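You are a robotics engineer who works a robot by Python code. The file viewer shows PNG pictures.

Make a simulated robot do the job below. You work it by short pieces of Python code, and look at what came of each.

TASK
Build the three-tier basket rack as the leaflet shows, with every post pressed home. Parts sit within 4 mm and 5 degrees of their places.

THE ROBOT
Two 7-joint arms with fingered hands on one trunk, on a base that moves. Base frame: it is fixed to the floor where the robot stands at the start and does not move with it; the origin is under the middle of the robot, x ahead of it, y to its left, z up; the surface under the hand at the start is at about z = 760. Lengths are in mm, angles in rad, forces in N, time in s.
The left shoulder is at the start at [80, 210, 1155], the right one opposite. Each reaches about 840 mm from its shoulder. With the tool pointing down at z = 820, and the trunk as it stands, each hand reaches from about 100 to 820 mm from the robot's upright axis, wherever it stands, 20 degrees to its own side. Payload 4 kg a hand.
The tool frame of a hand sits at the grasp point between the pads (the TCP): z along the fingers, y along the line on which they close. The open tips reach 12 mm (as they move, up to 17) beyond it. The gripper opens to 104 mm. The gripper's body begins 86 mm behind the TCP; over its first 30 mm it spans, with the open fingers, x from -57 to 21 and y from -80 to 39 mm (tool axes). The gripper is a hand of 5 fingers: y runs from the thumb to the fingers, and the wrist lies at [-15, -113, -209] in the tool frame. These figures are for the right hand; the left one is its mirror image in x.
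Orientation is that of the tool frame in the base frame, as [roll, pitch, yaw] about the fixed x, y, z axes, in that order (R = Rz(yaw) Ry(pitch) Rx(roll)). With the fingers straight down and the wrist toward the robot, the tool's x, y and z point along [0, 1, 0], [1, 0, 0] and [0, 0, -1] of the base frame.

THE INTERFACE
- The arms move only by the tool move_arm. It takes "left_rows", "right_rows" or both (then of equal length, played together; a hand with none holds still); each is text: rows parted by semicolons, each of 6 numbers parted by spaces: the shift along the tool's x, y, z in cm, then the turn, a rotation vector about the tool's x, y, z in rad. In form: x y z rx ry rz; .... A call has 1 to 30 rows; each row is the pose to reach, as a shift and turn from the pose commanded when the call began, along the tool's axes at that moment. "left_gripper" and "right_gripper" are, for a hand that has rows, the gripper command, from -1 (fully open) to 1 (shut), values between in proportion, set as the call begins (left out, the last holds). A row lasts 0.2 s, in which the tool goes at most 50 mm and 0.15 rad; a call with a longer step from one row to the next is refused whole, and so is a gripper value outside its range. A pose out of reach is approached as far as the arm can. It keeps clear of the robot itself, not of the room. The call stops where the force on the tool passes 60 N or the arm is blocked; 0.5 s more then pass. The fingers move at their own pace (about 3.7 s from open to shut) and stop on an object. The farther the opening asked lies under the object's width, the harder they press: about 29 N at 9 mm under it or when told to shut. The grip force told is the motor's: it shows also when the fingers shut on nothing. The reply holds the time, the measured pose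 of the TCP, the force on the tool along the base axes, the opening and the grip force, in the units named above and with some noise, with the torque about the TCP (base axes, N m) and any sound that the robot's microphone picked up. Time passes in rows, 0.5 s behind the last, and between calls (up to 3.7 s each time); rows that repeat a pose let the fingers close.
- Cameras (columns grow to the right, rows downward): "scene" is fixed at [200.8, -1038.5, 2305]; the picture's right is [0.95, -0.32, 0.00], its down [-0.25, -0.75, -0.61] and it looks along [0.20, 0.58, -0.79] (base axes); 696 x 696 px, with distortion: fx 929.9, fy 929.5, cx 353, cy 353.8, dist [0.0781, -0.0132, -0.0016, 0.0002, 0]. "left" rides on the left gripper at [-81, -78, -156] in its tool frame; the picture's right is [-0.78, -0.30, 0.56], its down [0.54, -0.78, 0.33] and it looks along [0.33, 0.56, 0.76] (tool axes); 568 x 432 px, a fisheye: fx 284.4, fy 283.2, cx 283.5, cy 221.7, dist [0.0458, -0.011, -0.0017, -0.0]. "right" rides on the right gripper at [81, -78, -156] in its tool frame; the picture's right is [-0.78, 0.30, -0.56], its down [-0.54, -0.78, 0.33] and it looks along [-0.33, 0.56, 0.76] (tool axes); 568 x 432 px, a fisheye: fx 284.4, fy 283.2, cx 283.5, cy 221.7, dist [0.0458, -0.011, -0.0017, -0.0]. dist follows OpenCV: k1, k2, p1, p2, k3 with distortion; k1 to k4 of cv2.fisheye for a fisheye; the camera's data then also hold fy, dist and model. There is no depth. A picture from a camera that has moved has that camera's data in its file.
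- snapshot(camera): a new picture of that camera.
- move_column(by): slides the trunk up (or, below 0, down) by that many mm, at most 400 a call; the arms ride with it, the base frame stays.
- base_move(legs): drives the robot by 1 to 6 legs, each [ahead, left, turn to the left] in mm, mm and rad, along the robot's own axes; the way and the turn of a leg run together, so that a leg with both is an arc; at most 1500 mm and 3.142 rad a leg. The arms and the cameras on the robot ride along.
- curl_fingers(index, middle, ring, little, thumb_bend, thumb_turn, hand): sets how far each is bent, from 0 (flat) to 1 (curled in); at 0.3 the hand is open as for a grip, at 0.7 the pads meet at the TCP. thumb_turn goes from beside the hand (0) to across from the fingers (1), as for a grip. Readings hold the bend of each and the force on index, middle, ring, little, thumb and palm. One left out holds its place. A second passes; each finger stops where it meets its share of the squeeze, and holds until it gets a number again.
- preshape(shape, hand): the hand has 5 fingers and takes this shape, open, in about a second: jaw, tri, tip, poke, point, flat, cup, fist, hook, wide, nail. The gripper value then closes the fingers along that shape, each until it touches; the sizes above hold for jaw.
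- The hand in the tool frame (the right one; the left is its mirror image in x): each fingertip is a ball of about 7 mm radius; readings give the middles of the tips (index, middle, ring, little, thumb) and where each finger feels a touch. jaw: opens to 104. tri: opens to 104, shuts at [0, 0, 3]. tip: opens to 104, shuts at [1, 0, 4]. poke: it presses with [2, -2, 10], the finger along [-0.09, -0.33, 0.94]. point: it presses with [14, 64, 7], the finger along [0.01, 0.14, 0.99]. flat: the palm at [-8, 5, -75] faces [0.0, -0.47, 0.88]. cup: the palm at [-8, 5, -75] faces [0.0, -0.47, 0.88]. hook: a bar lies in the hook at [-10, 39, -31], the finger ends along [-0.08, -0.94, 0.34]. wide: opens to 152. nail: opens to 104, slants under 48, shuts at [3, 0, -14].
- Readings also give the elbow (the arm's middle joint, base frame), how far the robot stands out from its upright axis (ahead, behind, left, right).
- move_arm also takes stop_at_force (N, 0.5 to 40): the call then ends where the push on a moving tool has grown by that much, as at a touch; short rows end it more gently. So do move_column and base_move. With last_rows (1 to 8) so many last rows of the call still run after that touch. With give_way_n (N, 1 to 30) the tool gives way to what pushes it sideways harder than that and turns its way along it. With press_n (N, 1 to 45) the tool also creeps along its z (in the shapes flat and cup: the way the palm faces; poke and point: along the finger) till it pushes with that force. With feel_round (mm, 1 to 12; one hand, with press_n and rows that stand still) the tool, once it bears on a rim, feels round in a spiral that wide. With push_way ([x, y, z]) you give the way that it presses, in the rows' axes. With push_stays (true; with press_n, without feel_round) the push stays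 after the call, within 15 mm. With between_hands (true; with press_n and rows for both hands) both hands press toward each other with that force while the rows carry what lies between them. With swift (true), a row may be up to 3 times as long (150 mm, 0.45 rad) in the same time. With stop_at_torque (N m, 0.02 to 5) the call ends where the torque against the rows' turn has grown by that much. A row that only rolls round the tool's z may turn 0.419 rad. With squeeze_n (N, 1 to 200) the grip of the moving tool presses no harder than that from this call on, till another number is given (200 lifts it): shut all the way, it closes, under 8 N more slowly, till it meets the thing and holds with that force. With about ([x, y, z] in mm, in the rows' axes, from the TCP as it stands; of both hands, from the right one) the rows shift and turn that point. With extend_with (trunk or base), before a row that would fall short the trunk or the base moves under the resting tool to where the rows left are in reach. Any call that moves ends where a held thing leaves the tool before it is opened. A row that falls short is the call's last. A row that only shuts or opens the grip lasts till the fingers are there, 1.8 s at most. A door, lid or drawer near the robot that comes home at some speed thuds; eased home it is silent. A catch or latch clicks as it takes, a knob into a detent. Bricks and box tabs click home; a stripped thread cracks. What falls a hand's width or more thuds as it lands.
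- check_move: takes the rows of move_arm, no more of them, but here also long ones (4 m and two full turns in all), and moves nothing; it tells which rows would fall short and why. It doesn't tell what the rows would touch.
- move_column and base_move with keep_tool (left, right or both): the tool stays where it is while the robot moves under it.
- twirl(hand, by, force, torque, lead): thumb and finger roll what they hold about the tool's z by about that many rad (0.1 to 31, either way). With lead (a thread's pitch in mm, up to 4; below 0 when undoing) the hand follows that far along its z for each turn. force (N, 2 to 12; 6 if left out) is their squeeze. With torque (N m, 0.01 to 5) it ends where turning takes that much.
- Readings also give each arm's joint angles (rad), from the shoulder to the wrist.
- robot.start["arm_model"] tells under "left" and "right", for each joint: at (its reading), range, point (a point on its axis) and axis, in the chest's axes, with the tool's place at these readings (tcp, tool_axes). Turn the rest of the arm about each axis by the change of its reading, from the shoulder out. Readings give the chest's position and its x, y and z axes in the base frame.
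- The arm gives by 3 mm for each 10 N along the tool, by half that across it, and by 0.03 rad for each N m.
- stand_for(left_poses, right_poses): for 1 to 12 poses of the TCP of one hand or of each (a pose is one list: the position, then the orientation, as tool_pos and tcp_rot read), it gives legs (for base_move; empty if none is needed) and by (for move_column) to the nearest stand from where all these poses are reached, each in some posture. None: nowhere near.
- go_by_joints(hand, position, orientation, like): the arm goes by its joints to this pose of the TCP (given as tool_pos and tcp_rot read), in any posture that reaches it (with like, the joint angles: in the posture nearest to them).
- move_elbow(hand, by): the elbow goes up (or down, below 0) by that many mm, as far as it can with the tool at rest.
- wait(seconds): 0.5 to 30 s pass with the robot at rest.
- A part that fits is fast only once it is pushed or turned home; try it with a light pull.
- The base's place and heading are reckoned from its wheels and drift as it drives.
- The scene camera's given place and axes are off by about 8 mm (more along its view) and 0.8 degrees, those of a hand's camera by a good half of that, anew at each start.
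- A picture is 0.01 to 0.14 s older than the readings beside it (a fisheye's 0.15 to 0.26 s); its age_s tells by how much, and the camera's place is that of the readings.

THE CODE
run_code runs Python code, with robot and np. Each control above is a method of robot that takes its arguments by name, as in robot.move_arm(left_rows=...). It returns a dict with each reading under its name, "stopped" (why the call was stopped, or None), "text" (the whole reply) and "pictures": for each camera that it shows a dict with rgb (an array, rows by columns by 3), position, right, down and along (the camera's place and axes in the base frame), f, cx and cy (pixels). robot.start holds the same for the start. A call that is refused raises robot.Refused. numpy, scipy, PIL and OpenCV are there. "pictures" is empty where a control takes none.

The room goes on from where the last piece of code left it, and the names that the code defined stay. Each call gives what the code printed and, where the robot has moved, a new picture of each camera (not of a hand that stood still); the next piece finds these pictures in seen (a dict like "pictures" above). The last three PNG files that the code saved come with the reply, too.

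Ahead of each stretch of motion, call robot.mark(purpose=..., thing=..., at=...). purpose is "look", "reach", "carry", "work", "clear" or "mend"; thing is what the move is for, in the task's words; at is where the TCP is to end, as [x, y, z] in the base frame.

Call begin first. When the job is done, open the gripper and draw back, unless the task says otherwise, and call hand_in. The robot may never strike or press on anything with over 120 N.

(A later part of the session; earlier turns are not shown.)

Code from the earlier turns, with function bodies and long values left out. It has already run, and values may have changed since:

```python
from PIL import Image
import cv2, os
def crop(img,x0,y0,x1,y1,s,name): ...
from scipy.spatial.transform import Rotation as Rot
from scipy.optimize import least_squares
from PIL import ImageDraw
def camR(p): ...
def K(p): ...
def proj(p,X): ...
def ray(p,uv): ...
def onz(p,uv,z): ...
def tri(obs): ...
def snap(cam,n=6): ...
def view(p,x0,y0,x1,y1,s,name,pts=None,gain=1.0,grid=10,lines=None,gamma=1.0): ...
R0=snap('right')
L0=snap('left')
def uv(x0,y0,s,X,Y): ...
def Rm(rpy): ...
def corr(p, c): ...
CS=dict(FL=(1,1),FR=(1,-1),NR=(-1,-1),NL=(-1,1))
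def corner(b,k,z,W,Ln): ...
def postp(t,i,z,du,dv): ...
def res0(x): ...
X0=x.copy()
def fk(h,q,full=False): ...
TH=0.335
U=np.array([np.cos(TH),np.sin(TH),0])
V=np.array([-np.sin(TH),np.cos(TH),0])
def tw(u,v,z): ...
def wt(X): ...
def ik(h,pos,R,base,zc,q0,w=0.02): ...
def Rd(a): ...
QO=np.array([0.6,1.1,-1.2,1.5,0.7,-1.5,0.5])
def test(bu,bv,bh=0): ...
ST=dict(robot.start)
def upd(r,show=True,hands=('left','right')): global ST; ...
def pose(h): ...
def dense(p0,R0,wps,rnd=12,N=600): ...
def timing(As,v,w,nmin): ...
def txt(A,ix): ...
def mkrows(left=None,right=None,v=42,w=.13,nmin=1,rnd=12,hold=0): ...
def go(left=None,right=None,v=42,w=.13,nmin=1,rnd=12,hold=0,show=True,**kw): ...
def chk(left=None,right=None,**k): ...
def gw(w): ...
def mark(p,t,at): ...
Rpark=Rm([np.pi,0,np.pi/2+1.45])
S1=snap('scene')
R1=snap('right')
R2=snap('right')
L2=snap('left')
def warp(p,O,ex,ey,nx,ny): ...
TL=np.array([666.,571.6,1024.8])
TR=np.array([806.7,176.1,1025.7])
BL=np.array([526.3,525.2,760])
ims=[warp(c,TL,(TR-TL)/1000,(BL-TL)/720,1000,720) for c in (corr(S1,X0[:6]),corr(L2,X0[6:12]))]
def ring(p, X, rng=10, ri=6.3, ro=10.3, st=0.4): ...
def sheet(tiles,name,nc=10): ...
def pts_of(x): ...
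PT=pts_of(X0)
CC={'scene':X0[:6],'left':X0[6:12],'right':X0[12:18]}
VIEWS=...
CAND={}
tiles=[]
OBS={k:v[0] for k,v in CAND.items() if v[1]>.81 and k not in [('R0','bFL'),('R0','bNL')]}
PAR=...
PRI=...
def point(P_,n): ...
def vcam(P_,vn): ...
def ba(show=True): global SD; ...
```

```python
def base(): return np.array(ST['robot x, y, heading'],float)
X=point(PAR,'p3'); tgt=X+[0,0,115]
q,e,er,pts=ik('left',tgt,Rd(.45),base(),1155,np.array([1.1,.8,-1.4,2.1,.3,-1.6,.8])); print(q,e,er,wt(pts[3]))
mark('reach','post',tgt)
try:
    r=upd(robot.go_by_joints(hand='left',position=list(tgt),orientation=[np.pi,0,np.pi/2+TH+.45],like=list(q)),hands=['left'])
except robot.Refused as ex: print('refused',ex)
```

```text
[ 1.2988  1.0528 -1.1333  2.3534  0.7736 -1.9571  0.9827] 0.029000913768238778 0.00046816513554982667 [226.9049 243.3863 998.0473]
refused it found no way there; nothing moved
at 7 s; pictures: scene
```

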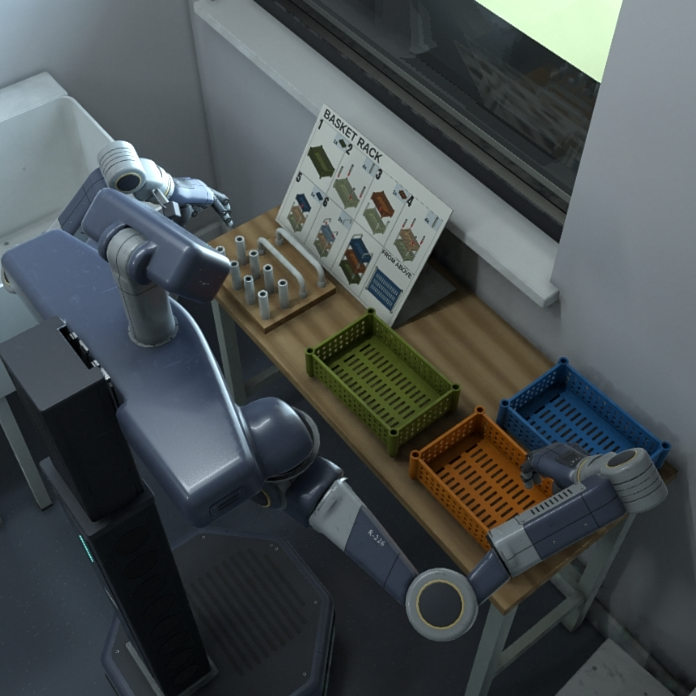

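```python
def fkw(h,q,zc):
    b=base(); Rb=Rot.from_euler('z',b[2]).as_matrix(); o=np.array([b[0]+4*np.cos(b[2]),b[1]+4*np.sin(b[2]),zc-2]); p,R,pts=fk(h,q,True); return Rb@p+o,Rb@R,pts@Rb.T+o
q0=np.array(ST['left_joint angles'])
for zc in [1155,1255,1290]:
  for n,dz,a in [('p3',100,.45),('p3',70,.45),('p0',70,.6)]:
    tgt=point(PAR,n)+[0,0,dz]
    q,e,er,pts=ik('left',tgt,Rd(a),base(),zc,np.array([1.1,.8,-1.4,2.1,.3,-1.6,.8]))
    path=np.array([wt(fkw('left',q0+(q-q0)*s,zc)[0]) for s in np.linspace(0,1,21)])
    print(zc,n,dz,q.round(2),'elbow',wt(pts[3]).round(0),'min',path.min(0).round(0),'max',path.max(0).round(0),'end',path[-1].round(0))
for zc in [1155,1255]:
  for n,a in [('gFR',-.5),('gNR',-.5),('gFL',0),('gNL',0),('p3',.45),('p0',.6),('p7',.45)]:
    for dz in ([55,120] if n[0]=='g' else [-18,90]):
        q,e,er,pts=ik('left',point(PAR,n)+[0,0,dz],Rd(a),base(),zc,np.array([.8,.9,-1.3,1.9,.4,-1.6,.8])); print(zc,n,dz,q.round(2),round(e,1),wt(pts[3]).round(0))
print(ik('right',tw(562,-655,830),Rd(1.57),base(),1255,QO)[:3])
```

```text
1155 p3 100 [ 1.31  0.94 -1.16  2.36  0.66 -1.96  0.91] elbow [220. 226. 971.] min [322. -93. 880.] max [ 496.  140. 1035.] end [470.  83. 959.]
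1155 p3 70 [ 1.38  0.78 -1.28  2.36  0.48 -1.89  0.8 ] elbow [196. 197. 936.] min [315. -86. 865.] max [ 498.  141. 1035.] end [470.  83. 929.]
1155 p0 70 [ 1.69  0.83 -1.1   2.06  0.65 -1.67  0.45] elbow [134. 202. 945.] min [323. -12. 860.] max [ 537.  243. 1035.] end [466. 243. 929.]
1255 p3 100 [ 1.68  0.77 -1.75  2.3   0.31 -1.57  0.88] elbow [ 134.  199. 1041.] min [320. -94. 952.] max [ 530.  142. 1135.] end [470.  83. 959.]
1255 p3 70 [ 1.73  0.82 -1.92  2.25  0.26 -1.44  0.96] elbow [ 121.  209. 1054.] min [ 325. -101.  929.] max [ 549.  142. 1135.] end [470.  83. 929.]
1255 p0 70 [ 1.82  0.39 -1.2   1.98  0.33 -1.45  0.14] elbow [133.  91. 974.] min [298.  11. 900.] max [ 514.  243. 1135.] end [466. 243. 929.]
1290 p3 100 [ 1.74  0.83 -1.94  2.24  0.25 -1.42  0.98] elbow [ 120.  210. 1091.] min [ 326. -102.  959.] max [ 551.  142. 1170.] end [470.  83. 959.]
1290 p3 70 [ 1.76  0.86 -2.06  2.17  0.18 -1.31  1.06] elbow [ 115.  216. 1100.] min [ 330. -109.  929.] max [ 567.  142. 1170.] end [470.  83. 929.]
1290 p0 70 [ 1.82  0.22 -1.13  1.92  0.23 -1.36 -0.02] elbow [147.  41. 994.] min [283.  24. 903.] max [ 497.  243. 1170.] end [466. 243. 929.]
1155 gFR 55 [-0.    1.15 -1.16  1.33  0.66 -1.31  0.66] 0.0 [ 449.   11. 1025.]
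1155 gFR 120 [-0.03  1.28 -1.08  1.33  0.74 -1.44  0.64] 0.0 [ 463.    4. 1058.]
1155 gNR 55 [-0.04  1.01 -1.26  1.82  0.48 -1.65  1.01] 0.0 [430.   3. 989.]
1155 gNR 120 [-0.09  1.18 -1.14  1.83  0.64 -1.77  1.02] 0.0 [ 453.  -13. 1031.]
1155 gFL 55 [ 0.66  0.96 -1.2   1.8   0.52 -1.56  0.78] 0.0 [357. 156. 977.]
1155 gFL 120 [ 0.59  1.12 -1.07  1.81  0.65 -1.7   0.79] 0.0 [ 387.  156. 1014.]
1155 gNL 55 [ 0.87  0.76 -1.48  2.36  0.34 -1.86  0.97] 0.0 [293. 163. 936.]
1155 gNL 120 [ 0.73  1.16 -1.24  2.37  0.79 -1.96  1.23] 0.0 [ 367.  189. 1029.]
1155 p3 -18 [ 1.68  0.89 -1.87  2.27  0.31 -1.46  1.02] 0.0 [131. 224. 970.]
1155 p3 90 [ 1.31  0.86 -1.17  2.36  0.57 -1.96  0.84] 0.0 [215. 210. 951.]
1155 p0 -18 [ 1.82  0.47 -1.22  1.99  0.37 -1.47  0.2 ] 0.0 [128. 111. 882.]
1155 p0 90 [ 1.61  0.84 -0.98  2.07  0.66 -1.75  0.43] 0.0 [152. 206. 945.]
1155 p7 -18 [ 1.48  0.65 -1.58  2.11  0.24 -1.55  0.79] 0.0 [173. 174. 915.]
1155 p7 90 [ 1.15  0.89 -1.11  2.19  0.53 -1.91  0.83] 0.0 [251. 207. 958.]
1255 gFR 55 [ 0.    0.99 -1.26  1.22  0.54 -1.1   0.68] 0.0 [ 426.   14. 1084.]
1255 gFR 120 [ 0.    1.09 -1.19  1.3   0.61 -1.24  0.66] 0.0 [ 441.   14. 1109.]
1255 gNR 55 [ 0.05  0.78 -1.43  1.71  0.25 -1.41  1.  ] 0.0 [ 387.   23. 1039.]
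1255 gNR 120 [-0.01  0.93 -1.32  1.79  0.39 -1.57  1.01] 0.0 [ 415.   11. 1070.]
1255 gFL 55 [ 0.76  0.77 -1.4   1.7   0.33 -1.31  0.78] 0.0 [ 313.  149. 1036.]
1255 gFL 120 [ 0.69  0.89 -1.28  1.78  0.45 -1.48  0.78] 0.0 [ 341.  155. 1061.]
1255 gNL 55 [ 1.16  0.8  -2.04  2.21  0.12 -1.46  1.15] 0.0 [ 249.  203. 1052.]
1255 gNL 120 [ 1.02  0.75 -1.71  2.32  0.25 -1.71  1.  ] 0.0 [ 267.  178. 1036.]
1255 p3 -18 [ 1.7   0.94 -2.23  2.04  0.08 -1.15  1.27] 0.0 [ 129.  235. 1085.]
1255 p3 90 [ 1.67  0.87 -1.83  2.28  0.33 -1.5   0.99] 0.0 [ 134.  221. 1065.]
1255 p0 -18 [ 1.5   0.03 -0.7   1.8   0.15 -1.2  -0.21] 0.0 [166. -13. 953.]
1255 p0 90 [ 1.82  0.52 -1.24  2.    0.41 -1.49  0.24] 0.1 [124. 124. 990.]
1255 p7 -18 [ 1.57  0.81 -2.01  1.91  0.15 -1.18  1.11] 0.0 [ 159.  213. 1052.]
1255 p7 90 [ 1.46  0.67 -1.55  2.12  0.26 -1.57  0.8 ] 0.0 [ 178.  179. 1019.]
(array([ 0.9764,  0.9772, -0.8957,  0.6005,  1.2768, -1.7198, -2.0745]), np.float64(0.0747184024862188), np.float64(0.002049389054738949))
at 7 s; pictures: none, as the robot has not moved
```

```python
tgt=point(PAR,'p3')+[0,0,90]
mark('reach','post',tgt)
r=upd(robot.move_column(by=100),show=False); print(r['stopped'],ST['chest position'])
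L3=snap('left');R3=snap('right')
q,e,er,pts=ik('left',tgt,Rd(.35),base(),1255,np.array([1.1,.8,-1.4,2.1,.3,-1.6,.8])); print(q)
try:
    r=upd(robot.go_by_joints(hand='left',position=list(tgt),orientation=[np.pi,0,np.pi/2+TH+.35],like=list(q)),hands=['left'])
    L4=snap('left'); view(L4,0,0,568,432,2,'a.png',grid=20,gain=1.3)
except robot.Refused as ex: print('refused',ex)
```

```text
None [167.7, -172.3, 1255.0]
[ 1.7438  0.8255 -1.818   2.2789  0.3727 -1.4382  0.8085]
time: 16.4
left_tool_pos: [416.9, 232.4, 948.6]
left_force: [-0.6, 0.0, 0.2]
left_moment: [-0.02, -0.01, -0.01]
left_width: 102.3
left_gripper_force: 0.1
left_finger forces: [0.0, 0.0, 0.0, 0.0, 0.1, 0.1]
left_fingertips: [[-8.0, 58.2, 3.0], [9.1, 59.1, 3.8], [25.1, -6.9, -55.2], [36.6, -7.6, -61.5], [-0.7, -59.0, 1.4]]
  left uvz [470.1  82.4 948.6] rot [3.139, 0.003, 2.254] q [ 1.75  0.79 -1.82  2.28  0.35 -1.45  0.79] elbow [ 116.  204. 1046.]
  chest [167.8, -171.8, 1254.4] stopped: None
at 16 s; pictures: scene, right, left, a.png
```

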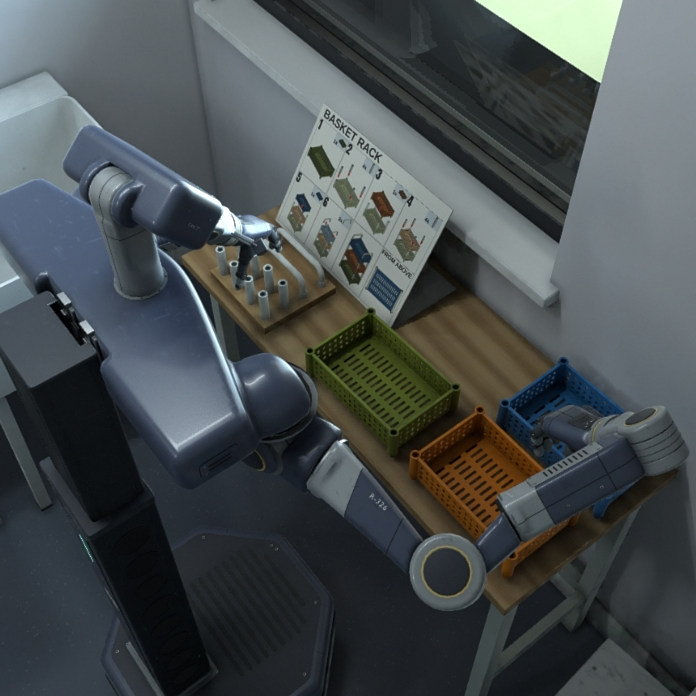

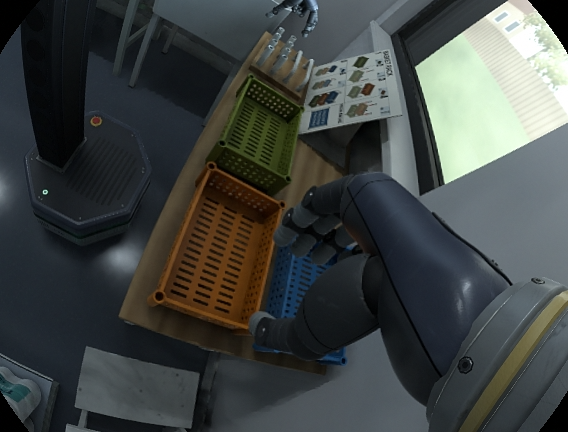

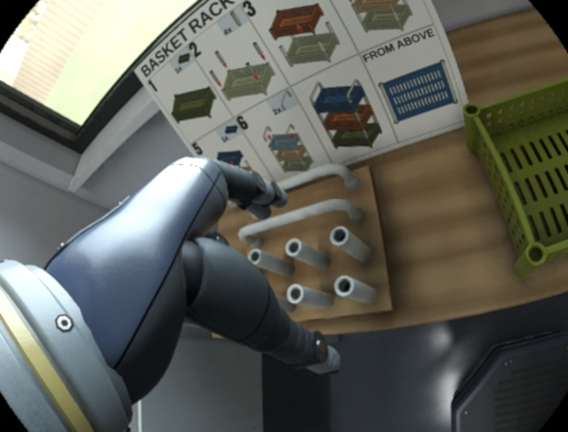

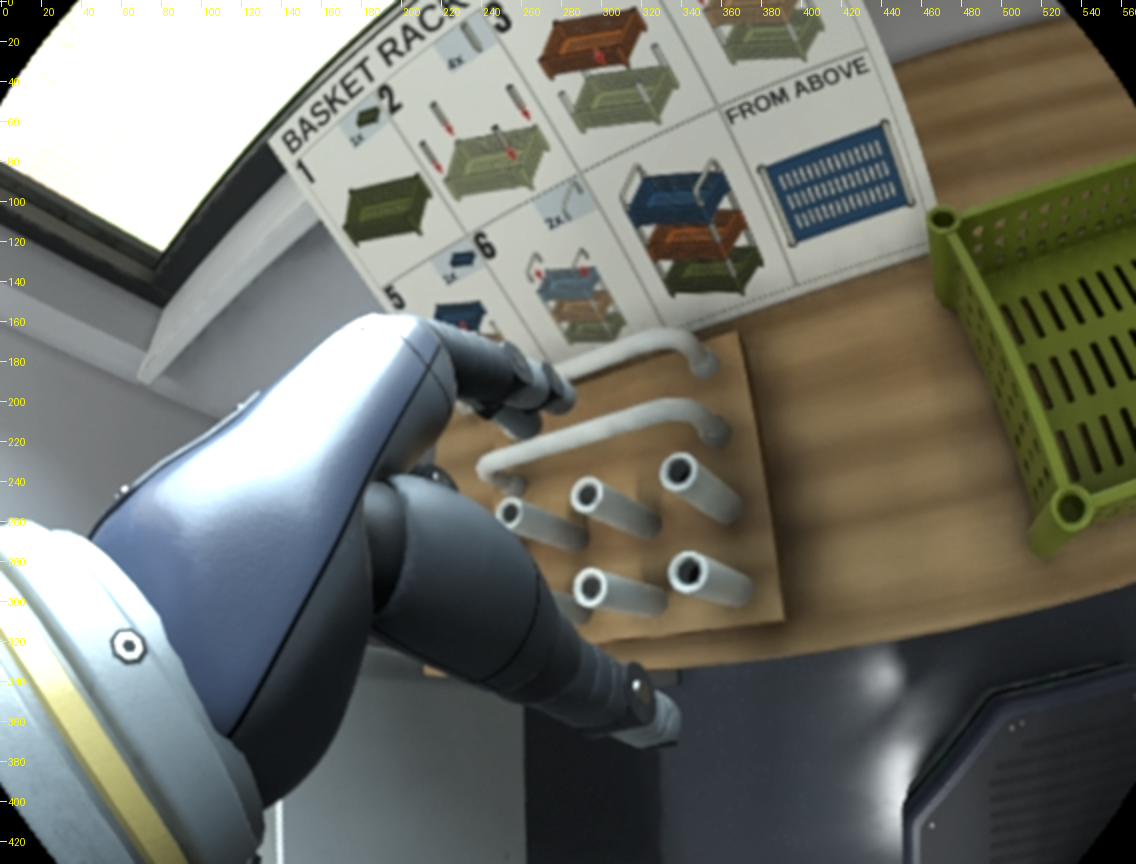

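```python
EP=1
ACTIVE=[a+k for a in 'gob' for k in CS]+['p%d'%i for i in range(8)]
def addview(vn,p,cn,names=None,th=.84,rng=6,tiles=None):
    VIEWS[vn]=(p,cn,EP); c=vcam(PAR,vn); H,Wd=p['rgb'].shape[:2]
    for n in (names or ACTIVE):
        X=point(PAR,n); q=proj(c,X)[0]
        if not(6<q[0]<Wd-6 and 6<q[1]<H-6): continue
        q2,Y,sc,W=ring(c,X,rng=rng)
        if sc>th:
            OBS[vn,n]=q2
            if tiles is not None: tiles.append(('%s %s %.2f'%(vn,n,sc),W))
tiles=[]
addview('L3',L3,'left',tiles=tiles);addview('R3',R3,'right',tiles=tiles);addview('L4',L4,'left',tiles=tiles)
sheet(tiles,'a.png'); ba()
def sph(c,X,r):
    d=X-c['position']; d/=np.linalg.norm(d); a=np.cross(d,[0,0,1.]); a/=np.linalg.norm(a); b=np.cross(d,a); t=np.linspace(0,2*np.pi,40)
    return proj(c,X+r*(np.outer(np.cos(t),a)+np.outer(np.sin(t),b)))
def circ(c,X,r):
    t=np.linspace(0,2*np.pi,40); return proj(c,X+r*(np.outer(np.cos(t),U)+np.outer(np.sin(t),V)))
def tips(h):
    p,R=pose(h); return np.array(ST[h+'_fingertips'])@R.T+p
c=corr(L4,PAR['c_left']); view(L4,230,160,370,390,5,'b.png',gain=1.6,lines=[sph(c,X,7) for X in tips('left')[[0,1,4]]])
c=corr(R3,PAR['c_right']); view(R3,220,180,360,360,6,'c.png',gain=2,lines=[sph(c,X,7) for X in tips('right')])
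```

```text
cost 62.312101485141504 247
S1 rms 0.6 [] None
L0 rms 0.6 [] [-0.017   0.0511 -0.4512  0.0007  0.001  -0.0006]
R0 rms 0.7 [] [ 0.0368 -0.0715  0.1094 -0.0001  0.0003  0.0005]
R1 rms 0.4 [] [ 0.2198 -0.0639 -0.052   0.0002  0.0007 -0.0002]
L2 rms 0.6 [] [ 0.2853 -0.9124  0.3377  0.0009 -0.0001  0.0001]
R2 rms 0.6 [] [ 0.1208  0.3299  0.0615 -0.0012  0.0005  0.0001]
L3 rms 0.6 [] [ 0.0876  0.5831  0.0178 -0.0016  0.0001  0.0007]
R3 rms 0.7 [] [-0.3585 -0.2074 -0.1027  0.0009 -0.0018 -0.0001]
L4 rms 0.4 [] [-0.4335  0.079   0.1185 -0.0004 -0.001  -0.0001]
c_scene [-9.8732 -8.5698 15.3433  0.0005  0.0015  0.0007] +- [2.6332 2.7636 3.0735 0.0013 0.0015 0.0016]
c_left [-4.5135  1.0573  8.4419 -0.0023 -0.0032 -0.0002] +- [1.7817 1.4862 2.2143 0.0016 0.0017 0.0015]
c_right [ 5.3405 -3.6359  1.6235 -0.0032  0.0025  0.01  ] +- [1.7964 1.259  2.069  0.0014 0.002  0.0015]
g [594.5029 -11.1923   0.3883] +- [0.8325 0.8231 0.0018]
o [ 707.3486 -303.2239    0.354 ] +- [0.714  0.7469 0.0018]
b [ 908.5602 -246.5436    0.3696] +- [0.6291 0.6297 0.0019]
t [394.1813 311.5421   0.3519] +- [1.3113 1.2008 0.0025]
dim [847.5127 158.8571 248.3902 857.9046  49.6378  53.0391] +- [2.6913 0.2755 0.4012 2.6966 0.2512 0.1344]
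e0 [-2.4118 -3.6054  0.0159] +- [0.6704 0.7878 0.0009]
at 16 s; pictures: a.png, b.png, c.png
```

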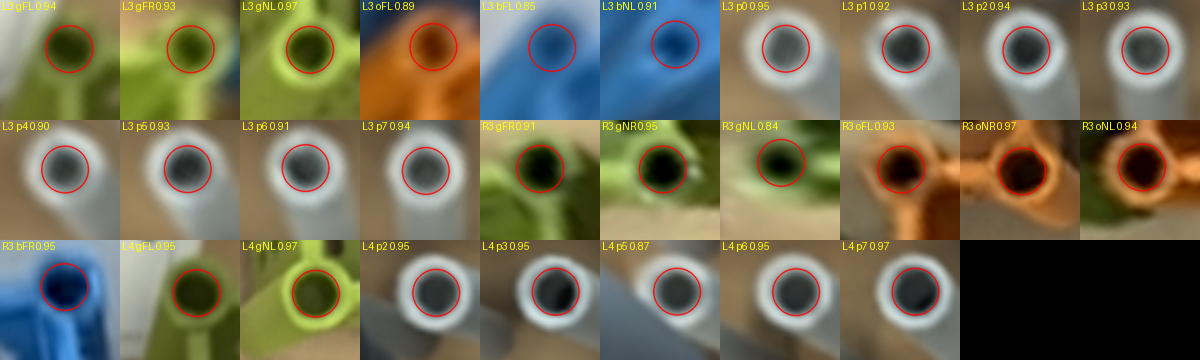

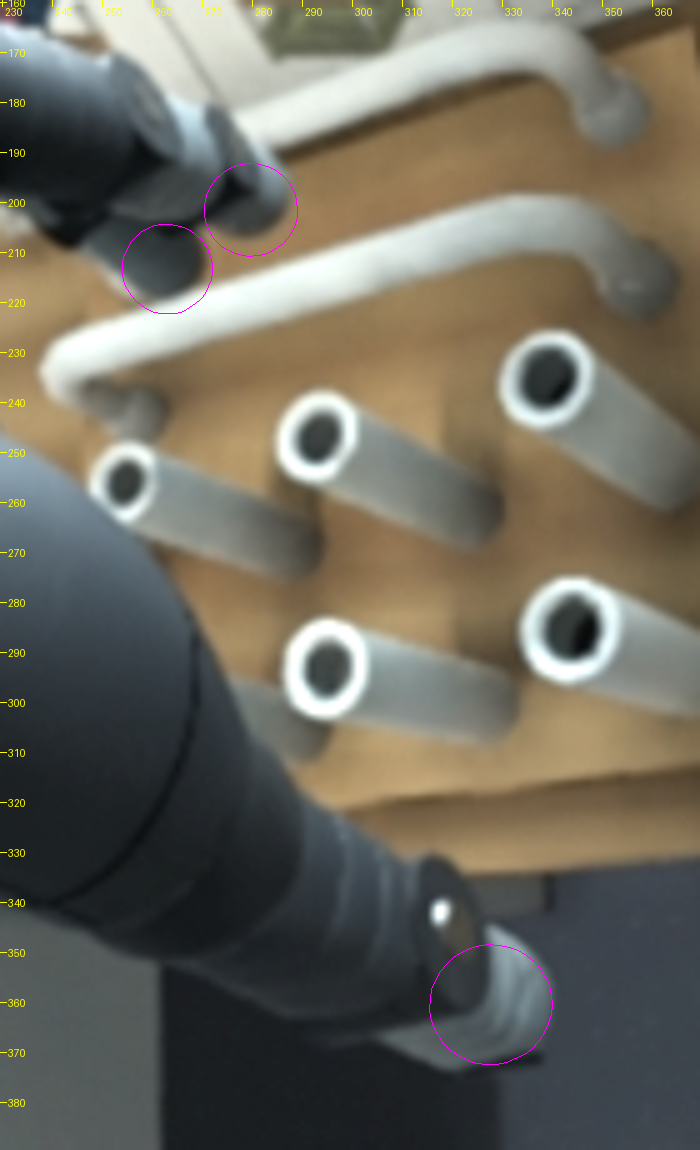

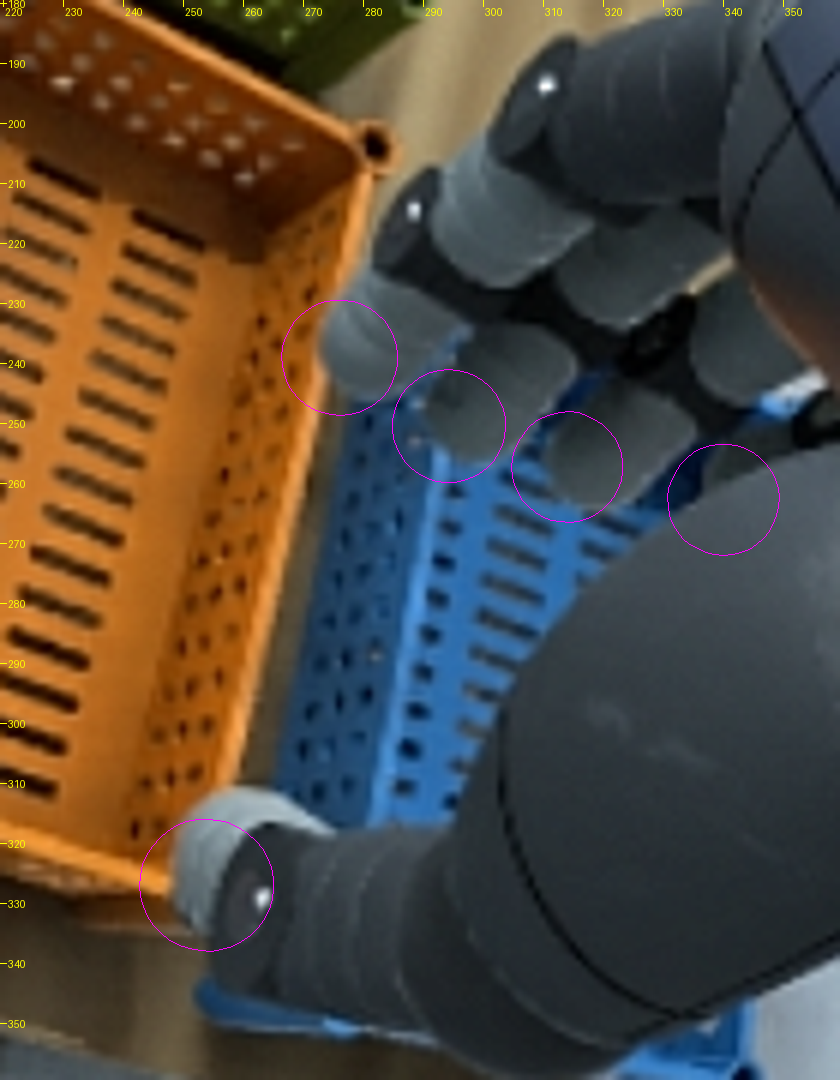

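```python
def corr(p,c):
    q=dict(p); R=camR(p); q['position']=p['position']+R.T@c[:3]
    q['right'],q['down'],q['along']=(R.T@Rot.from_rotvec(c[3:6]).as_matrix()).T; return q
def cal(p,cn,P_=None,dv=0):
    P_=P_ or PAR; c=corr(p,P_['c_'+cn]+dv); f=P_['f_'+cn]; c['f']=p['f']*(1+f[0]); c['fy']=p['fy']*(1+f[0]+f[1]); c['cx']=p['cx']+f[2]; c['cy']=p['cy']+f[3]; return c
for cn in ('scene','left','right'): PAR['f_'+cn]=np.zeros(4); PRI['f_'+cn]=(np.zeros(4),np.array([.005,.002,1.,1.]))
def vcam(P_,vn):
    p,cn,ep=VIEWS[vn]; c=cal(p,cn,P_,P_.get('v'+vn,0))
    if 'e%d'%ep in P_:
        e=P_['e%d'%ep]; Rz=Rot.from_euler('z',e[2]).as_matrix()
        c['position']=Rz@c['position']+np.r_[e[:2],0]
        for k in ('right','down','along'): c[k]=Rz@c[k]
    return c
for h,p,idx,off in (('left',L4,[0,1,4],(-1,-2.5)),('right',R3,[0,1,4],(5,-2.5))):
    vn='T'+h; VIEWS[vn]=(p,h,99)
    for i in idx:
        n='T%s%d'%(h,i); X=tips(h)[i]; PAR[n]=X.copy(); PRI[n]=(X.copy(),np.ones(3)*1.3); OBS[vn,n]=proj(corr(p,PAR['c_'+h]),X)[0]+off
ba()
X=point(PAR,'p3'); print(X,wt(X))
mark('reach','post',X+[0,0,22])
go(left=[(X+[0,0,22],Rd(.35))],left_gripper=gw(38),nmin=8)
L5=snap('left');S5=snap('scene');R5=snap('right')
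```

```text
cost 63.3099295090862 301
S1 rms 0.5 [] None
L0 rms 0.6 [] [-0.0277  0.1024 -0.4765  0.0006  0.0009 -0.0006]
R0 rms 0.7 [] [ 0.1218 -0.0924  0.139  -0.0001  0.0005  0.0005]
R1 rms 0.4 [] [ 0.2131 -0.1    -0.0307  0.0003  0.0007 -0.0003]
L2 rms 0.6 [] [ 0.3512 -0.8156  0.2686  0.0009  0.      0.0001]
R2 rms 0.6 [] [ 0.114   0.303   0.0611 -0.0011  0.0005  0.0001]
L3 rms 0.6 [] [ 0.1196  0.5008 -0.0102 -0.0013  0.0002  0.0006]
R3 rms 0.7 [] [-0.3225 -0.2113 -0.1158  0.0008 -0.0017 -0.    ]
L4 rms 0.4 [] [-0.482   0.07    0.2537 -0.0004 -0.0013 -0.0001]
Tleft rms 0.0 [] [-0.0343 -0.0096 -0.0188  0.     -0.0001  0.    ]
Tright rms 0.1 [] [-0.1171  0.0936 -0.0202 -0.0001 -0.0002  0.    ]
c_scene [-9.738  -3.8094 11.0979  0.0023  0.0013  0.0012] +- [2.6502 3.9695 6.224  0.0023 0.0016 0.0014]
c_left [-3.4463  2.7629 11.0369 -0.0031 -0.0018  0.0007] +- [0.8331 0.7965 1.5028 0.0028 0.0029 0.0016]
c_right [ 2.7707 -2.113   3.5657 -0.0034  0.0033  0.0104] +- [0.9128 0.7371 1.5171 0.0027 0.0029 0.0015]
g [593.4619 -10.9622   0.3883] +- [0.5747 0.6621 0.0014]
o [ 706.5939 -303.7144    0.3539] +- [0.5573 0.6045 0.0014]
b [ 908.2255 -246.9652    0.3695] +- [0.5974 0.5923 0.0016]
t [392.6118 312.4663   0.3521] +- [0.8851 0.9704 0.0023]
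dim [843.7815 159.1781 248.9988 854.3572  49.7273  53.1588] +- [1.2461 0.2373 0.3316 1.2726 0.2516 0.1399]
e0 [-2.928  -4.1449  0.0161] +- [0.5538 0.6848 0.0009]
f_scene [ 0.0017  0.0015  0.2906 -0.1915] +- [0.0034 0.0016 0.9571 0.975 ]
f_left [-0.0012 -0.0014  0.4338 -0.4078] +- [0.0021 0.0015 0.757  0.7932]
f_right [-0.0019  0.0013  0.2862  0.3199] +- [0.0027 0.0014 0.7838 0.8409]
Tleft0 [466.7959 262.6901 945.4414] +- [0.7492 0.9758 1.0635]
Tleft1 [456.8577 276.4567 944.5833] +- [0.7216 1.0219 1.0531]
Tleft4 [372.1223 194.8526 947.035 ] +- [0.8138 0.85   1.2089]
Tright0 [ 699.0249 -412.0393 1104.7876] +- [0.6512 0.9305 1.1239]
Tright1 [ 715.1386 -408.8384 1105.9171] +- [0.6985 0.9301 1.1091]
Tright4 [ 719.0064 -473.9333 1106.1937] +- [0.7856 0.7243 1.1904]
[420.0251 237.6003 854.3572] [474.7916  86.3009 854.3572]
time: 18.2
left_tool_pos: [420.1, 238.7, 875.7]
left_force: [0.3, -0.2, 0.3]
left_moment: [0.01, 0.01, -0.01]
left_width: 38.4
left_gripper_force: 0.0
left_finger forces: [0.1, 0.1, 0.1, 0.1, 0.0, 0.0]
left_fingertips: [[-9.2, 25.9, 4.7], [8.8, 26.1, 4.5], [25.1, -6.9, -55.2], [36.1, -8.3, -62.4], [-0.2, -27.5, 3.6]]
left joints allow a turn about the tool's z of: [0.873, -1.047]
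  left uvz [475.2  87.3 875.7] rot [-3.137, -0.004, 2.257] q [ 1.67  1.03 -2.13  2.11  0.23 -1.13  1.16] elbow [ 128.  254. 1110.]
  chest [168.4, -173.1, 1255.4] stopped: None
at 18 s; pictures: scene, left
```

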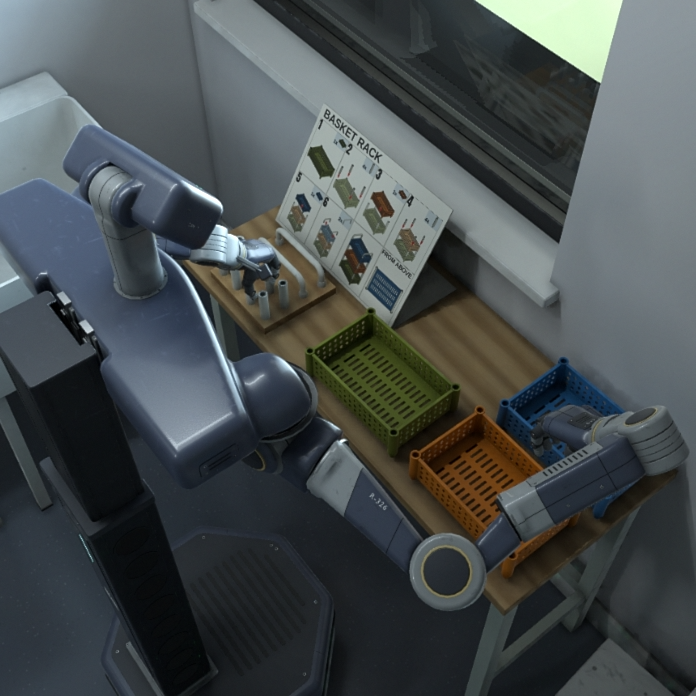

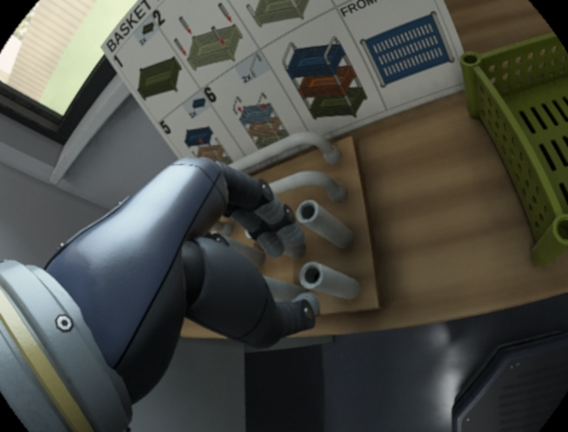

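```python
for h in ('left','right'): PRI['c_'+h]=(np.zeros(6),np.r_[3.5,3.5,7,[.006]*3])
PRI['c_scene']=(np.zeros(6),np.r_[7,7,14,[.009]*3])
tiles=[]; addview('L5',L5,'left',tiles=tiles); print([t for t,_ in tiles]); ba()
X=point(PAR,'p3'); p,R=pose('left'); print(X,'in tool',(X-p)@R)
c=cal(L5,'left'); view(L5,240,120,390,350,5,'a.png',gain=1.8,lines=[sph(c,Y,7) for Y in tips('left')[[0,1,4]]]+[circ(c,X,10),circ(c,X-[0,0,75],10)])
c=cal(S5,'scene'); view(S5,225,240,335,335,9,'b.png',gain=1.4,lines=[sph(c,Y,7) for Y in tips('left')[[0,1,4]]]+[circ(c,X,10),circ(c,X-[0,0,75],10)])
c=cal(R5,'right'); view(R5,240,0,330,100,9,'c.png',gain=1.6,lines=[sph(c,Y,7) for Y in tips('left')[[0,1,4]]]+[circ(c,X,10)])
```

```text
['L5 gFL 0.93', 'L5 p3 0.93', 'L5 p7 0.96']
cost 77.31144889831079 313
S1 rms 0.5 [] None
L0 rms 0.6 [] [-0.0062  0.1479 -0.36    0.0004  0.001  -0.0005]
R0 rms 0.6 [] [ 0.0764 -0.125   0.1348  0.0001  0.0003  0.0004]
R1 rms 0.4 [] [ 0.1713 -0.0343 -0.0629  0.0001  0.0006 -0.0002]
L2 rms 0.7 [] [ 0.2966 -0.6704  0.5026  0.0005 -0.0003  0.    ]
R2 rms 0.6 [] [ 0.1033  0.2983  0.0598 -0.0011  0.0004  0.0001]
L3 rms 0.6 [] [ 0.0114  0.6281 -0.0046 -0.0017 -0.0001  0.0006]
R3 rms 0.7 [] [-0.2732 -0.2396 -0.0969  0.001  -0.0014 -0.0002]
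L4 rms 0.6 [] [-0.3495 -0.1074  1.1017 -0.0002 -0.0017 -0.0004]
Tleft rms 0.1 [] [-0.0239 -0.1027 -0.0058  0.0002 -0.     -0.    ]
Tright rms 0.1 [] [-0.0703  0.095  -0.0245 -0.0001 -0.0001  0.    ]
L5 rms 1.1 [] [ 0.0356  0.1078 -1.6975  0.0005  0.0009  0.0003]
c_scene [-10.945   -3.1455  14.7138   0.0023   0.002    0.0013] +- [2.6216 4.1538 6.6864 0.0024 0.0016 0.0014]
c_left [-3.5408  3.7719 10.4227 -0.0024 -0.0025  0.0013] +- [0.8013 0.7631 1.5733 0.0029 0.0029 0.0017]
c_right [ 2.6431 -2.0031  5.0778 -0.004   0.0028  0.011 ] +- [0.9174 0.7356 1.6311 0.0029 0.0031 0.0015]
g [593.4374 -10.3379   0.3885] +- [0.5564 0.6651 0.0014]
o [ 706.631  -303.2952    0.3537] +- [0.5558 0.6098 0.0014]
b [ 908.5301 -246.5381    0.3691] +- [0.5928 0.5939 0.0016]
t [392.4231 313.5277   0.3518] +- [0.8353 0.9876 0.0023]
dim [842.2793 159.4065 249.1794 852.8379  49.8627  53.29  ] +- [1.2824 0.2367 0.332  1.2791 0.2515 0.1432]
e0 [-3.2091 -3.813   0.0164] +- [0.5479 0.6741 0.0009]
f_scene [-0.0007  0.0014  0.1941 -0.2658] +- [0.0036 0.0016 0.9544 0.9803]
f_left [ 0.0015 -0.002   0.1748 -0.2173] +- [0.002  0.0014 0.7575 0.8005]
f_right [-0.0033  0.0016  0.4829  0.3496] +- [0.0028 0.0014 0.8118 0.8714]
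Tleft0 [466.2492 262.6977 945.2339] +- [0.7689 0.9845 1.0765]
Tleft1 [456.3109 276.4549 944.3996] +- [0.7418 1.0306 1.0655]
Tleft4 [371.437  194.721  947.1311] +- [0.8472 0.8433 1.2092]
Tright0 [ 698.9158 -412.2705 1104.5848] +- [0.6528 0.9186 1.1109]
Tright1 [ 714.9472 -409.0693 1105.6633] +- [0.7004 0.9171 1.0942]
Tright4 [ 718.7079 -473.8087 1106.1039] +- [0.7954 0.7325 1.1904]
[419.898  238.4243 852.8379] in tool [-0.1768 -0.2259 22.8628]
at 18 s; pictures: a.png, b.png, c.png
```

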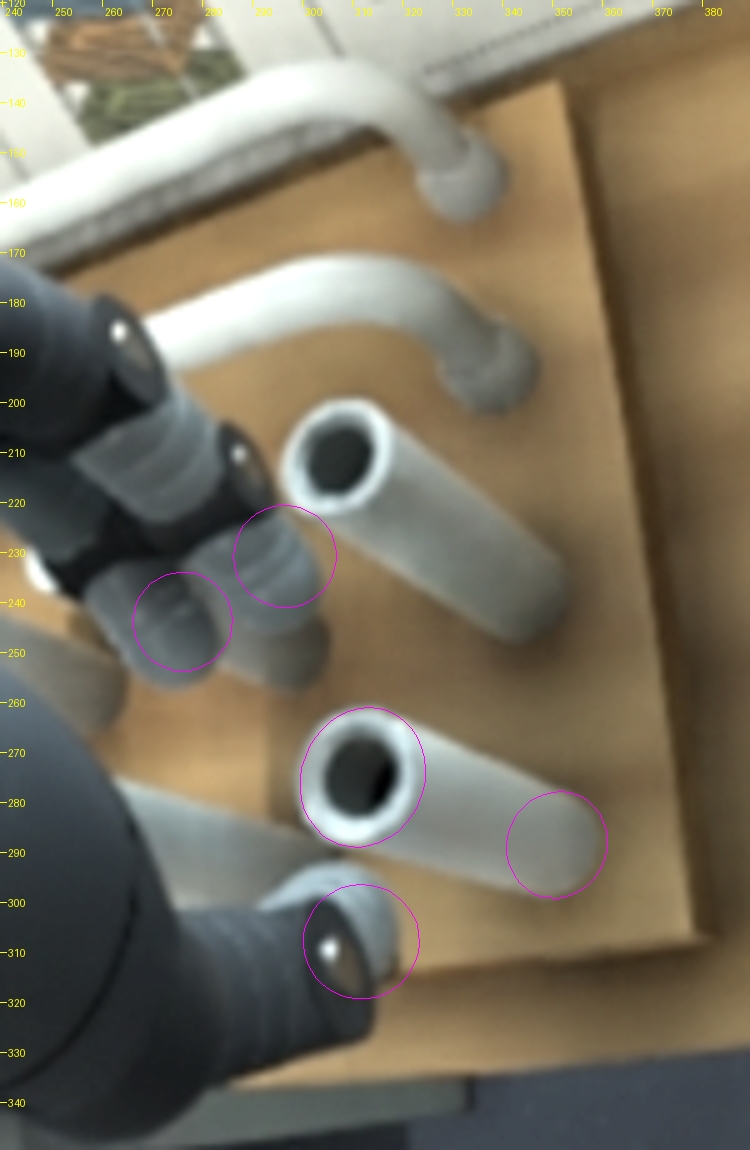

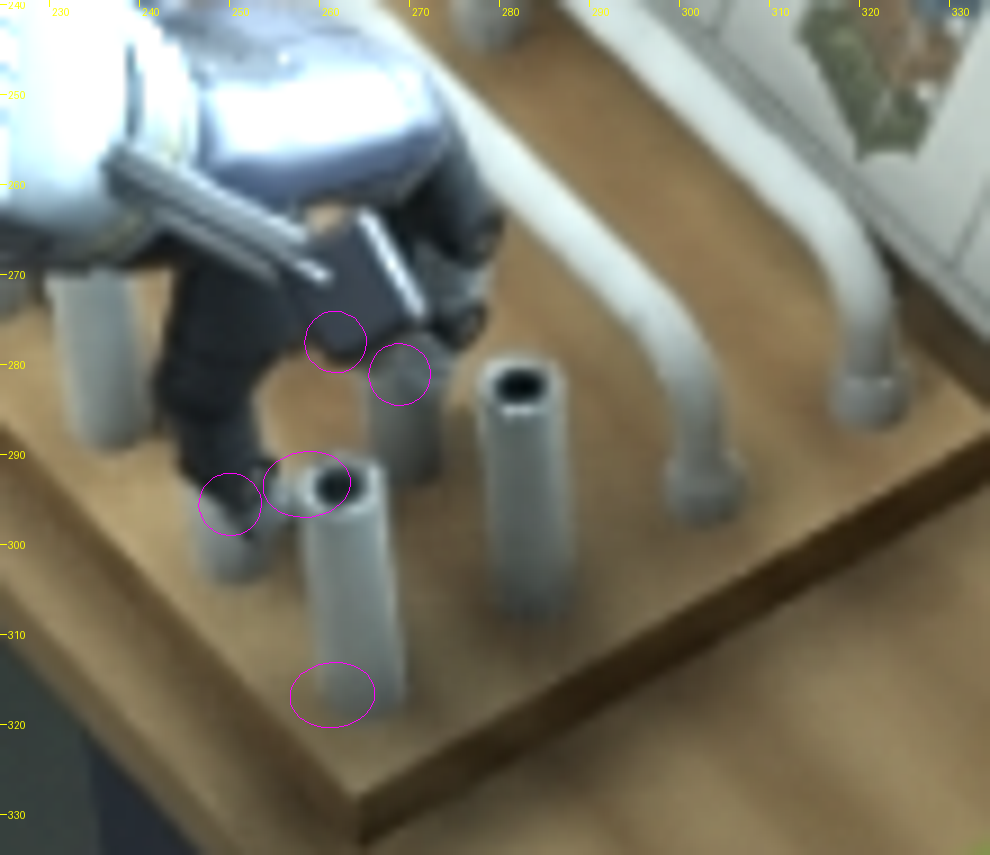

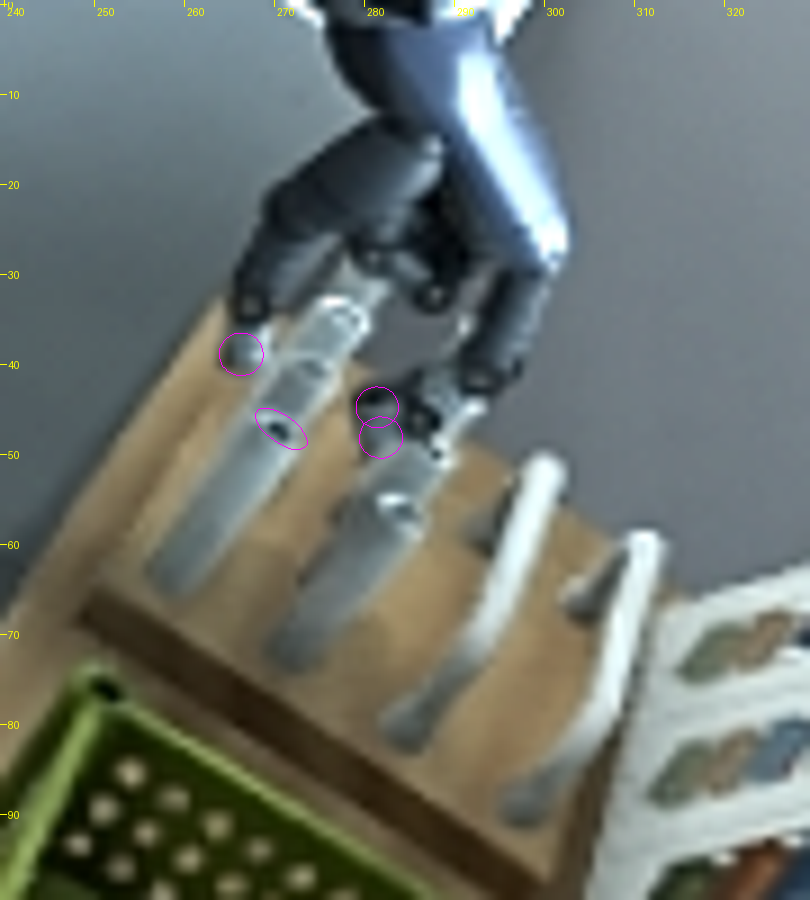

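```python
X=point(PAR,'p3'); A=.8
mark('reach','post',X-[0,0,18])
go(left=[(X+[0,0,2],Rd(A)),(X-[0,0,18],Rd(A))],rnd=3,v=12,stop_at_force=8)
L6=snap('left')
Z6='0 0 0 0 0 0'
r=upd(robot.move_arm(left_rows=Z6+';'+Z6+';'+Z6,left_gripper=1.0),hands=['left'])
L7=snap('left');R7=snap('right')
ims=[]
for Lx in (L6,L7):
    c=cal(Lx,'left'); ims.append(np.array(view(Lx,230,190,380,340,4,None,gain=1.8,lines=[circ(c,X,10),circ(c,X-[0,0,75],10)])))
Image.fromarray(np.hstack(ims)).save('a.png')
view(R7,240,0,330,100,8,'c.png',gain=1.6)
```

```text
time: 20.6
left_tool_pos: [418.7, 238.5, 835.8]
left_force: [-0.5, 0.4, -0.8]
left_moment: [0.03, 0.01, 0.02]
left_width: 38.0
left_gripper_force: 0.0
left_finger forces: [0.0, 0.0, 0.0, 0.0, 0.0, 0.1]
left_fingertips: [[-9.2, 25.9, 4.7], [8.8, 26.1, 4.5], [25.1, -6.9, -55.2], [36.4, -8.5, -62.3], [-0.2, -27.5, 3.6]]
left joints allow a turn about the tool's z of: [1.396, -0.873]
  left uvz [473.8  87.6 835.8] rot [-3.141, -0.001, 2.702] q [ 1.62  0.74 -2.14  1.98 -0.04 -1.45  1.48] elbow [ 146.  201. 1044.]
  chest [168.4, -173.4, 1255.5] stopped: None
time: 22.9
left_tool_pos: [419.0, 238.2, 835.9]
left_force: [0.6, -0.2, 0.0]
left_mean force: [-0.05, 0.32, 0.31]
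left_moment: [0.0, 0.02, -0.02]
left_width: 9.6
left_gripper_force: 20.7
left_finger forces: [10.5, 6.3, 0.1, 0.0, 17.5, 0.0]
left_fingertips: [[-9.3, 14.1, 4.1], [11.1, 9.1, 2.6], [24.5, -6.8, -62.7], [36.1, -7.4, -69.1], [0.3, -11.7, 1.9]]
left_touch: [[-7.1, 10.8, 4.8], [6.6, 6.8, 3.1], -, -, [-0.2, -7.3, 3.6]]
left joints allow a turn about the tool's z of: [1.396, -0.873]
  left uvz [474.   87.2 835.9] rot [3.141, -0.001, 2.7] q [ 1.62  0.74 -2.14  1.98 -0.04 -1.45  1.48] elbow [ 146.  201. 1044.]
  chest [168.5, -173.4, 1255.5] stopped: None
at 23 s; pictures: scene, left, a.png, c.png
```

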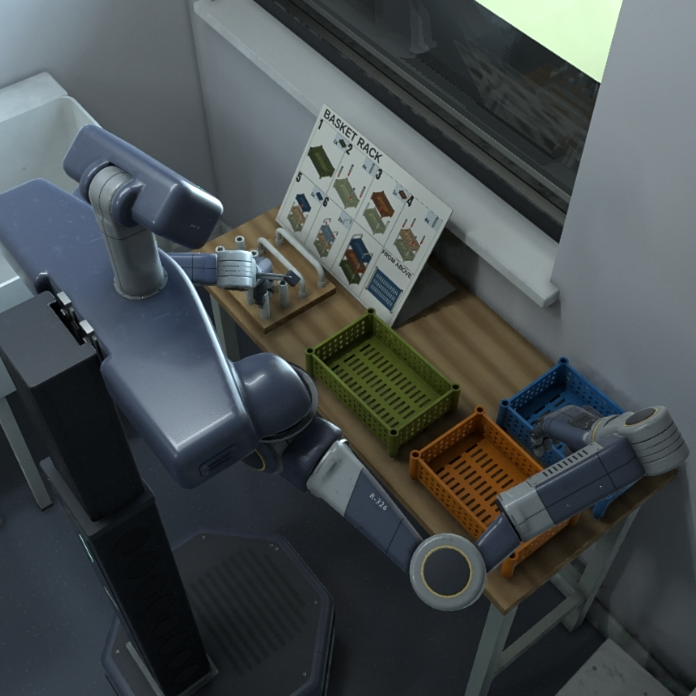

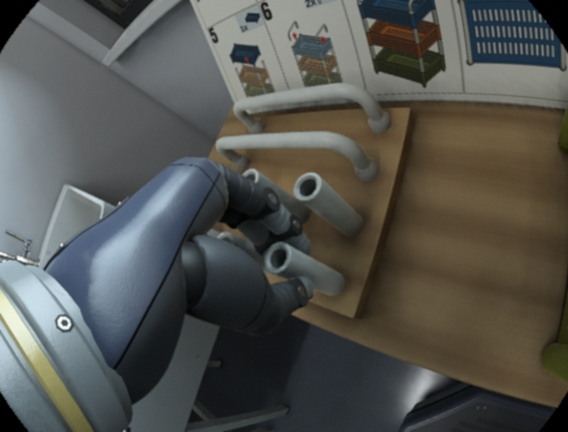

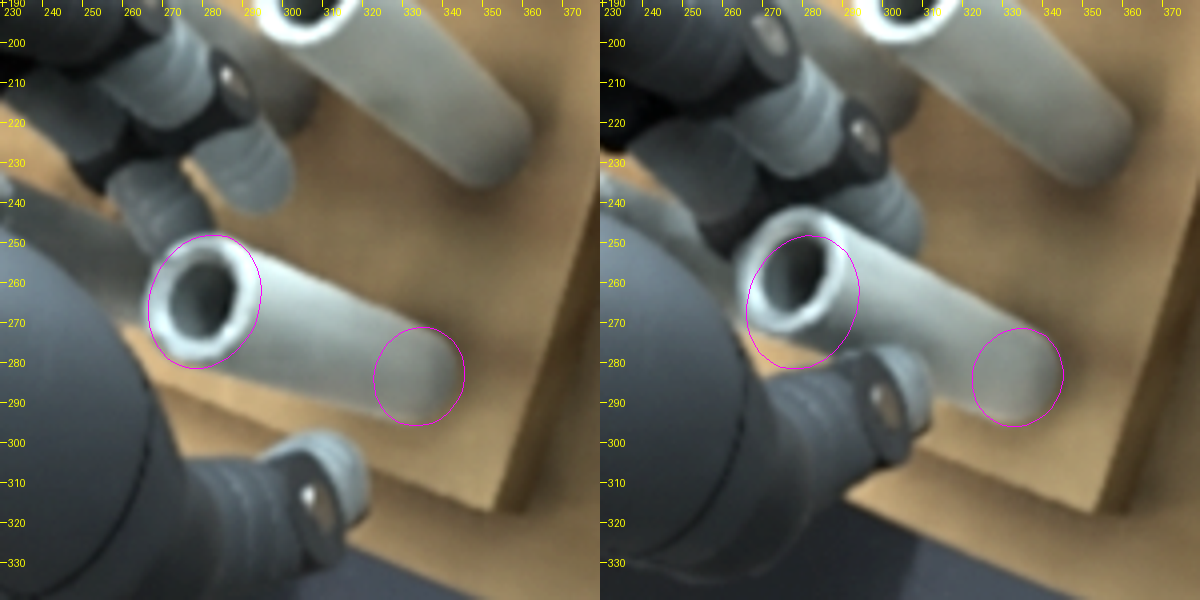

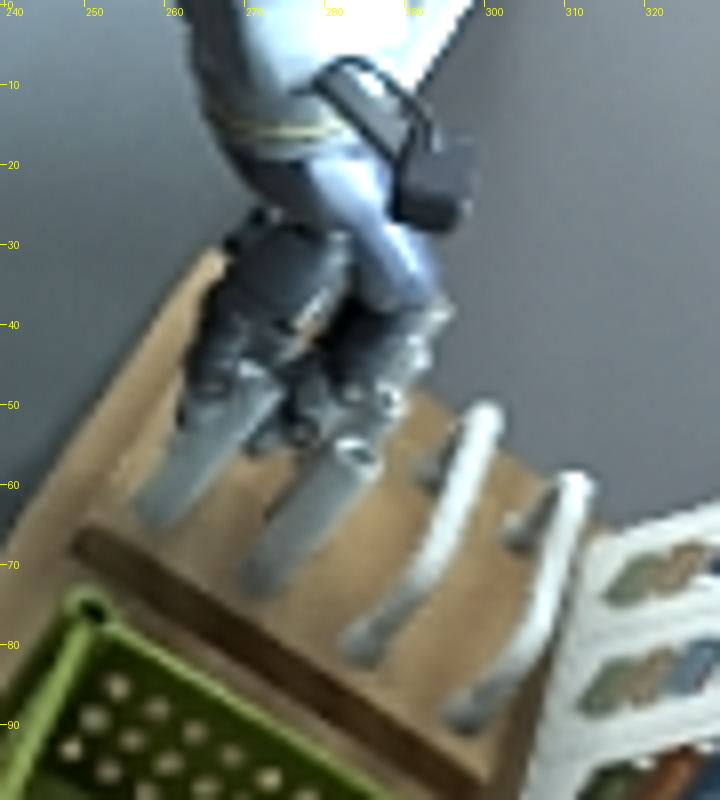

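```python
addview('L6',L6,'left',names=['p3','p7']); ACTIVE.remove('p3')
p,R=pose('left')
mark('carry','post',point(PAR,'gFR')+[0,0,105])
go(left=[(p+[0,0,35],R)],v=9)
L8=snap('left');R8=snap('right');S8=snap('scene')
Image.fromarray(np.hstack([np.array(view(L8,230,190,380,340,4,None,gain=1.8)),np.array(view(R8,240,10,315,85,8,None,gain=1.6))])).save('a.png')
```

```text
time: 24.5
left_tool_pos: [419.8, 237.3, 870.9]
left_force: [0.4, 0.0, -0.3]
left_moment: [0.0, 0.01, -0.02]
left_width: 8.9
left_gripper_force: 25.8
left_finger forces: [19.6, 17.6, 0.1, 0.0, 23.6, 0.0]
left_fingertips: [[-10.7, 15.1, 3.8], [8.7, 9.5, 2.6], [25.4, -4.1, -65.7], [37.0, -5.1, -70.2], [-2.1, -11.3, 2.0]]
left_touch: [[-8.1, 11.0, 4.3], [4.9, 6.0, 5.9], -, -, [-2.5, -7.1, 3.0]]
left joints allow a turn about the tool's z of: [1.396, -0.698]
  left uvz [474.5  86.1 870.9] rot [-3.141, -0.001, 2.702] q [ 1.6   0.75 -2.06  2.07  0.01 -1.55  1.42] elbow [ 148.  207. 1043.]
  chest [168.5, -173.4, 1255.5] stopped: None
at 25 s; pictures: scene, left, a.png
```

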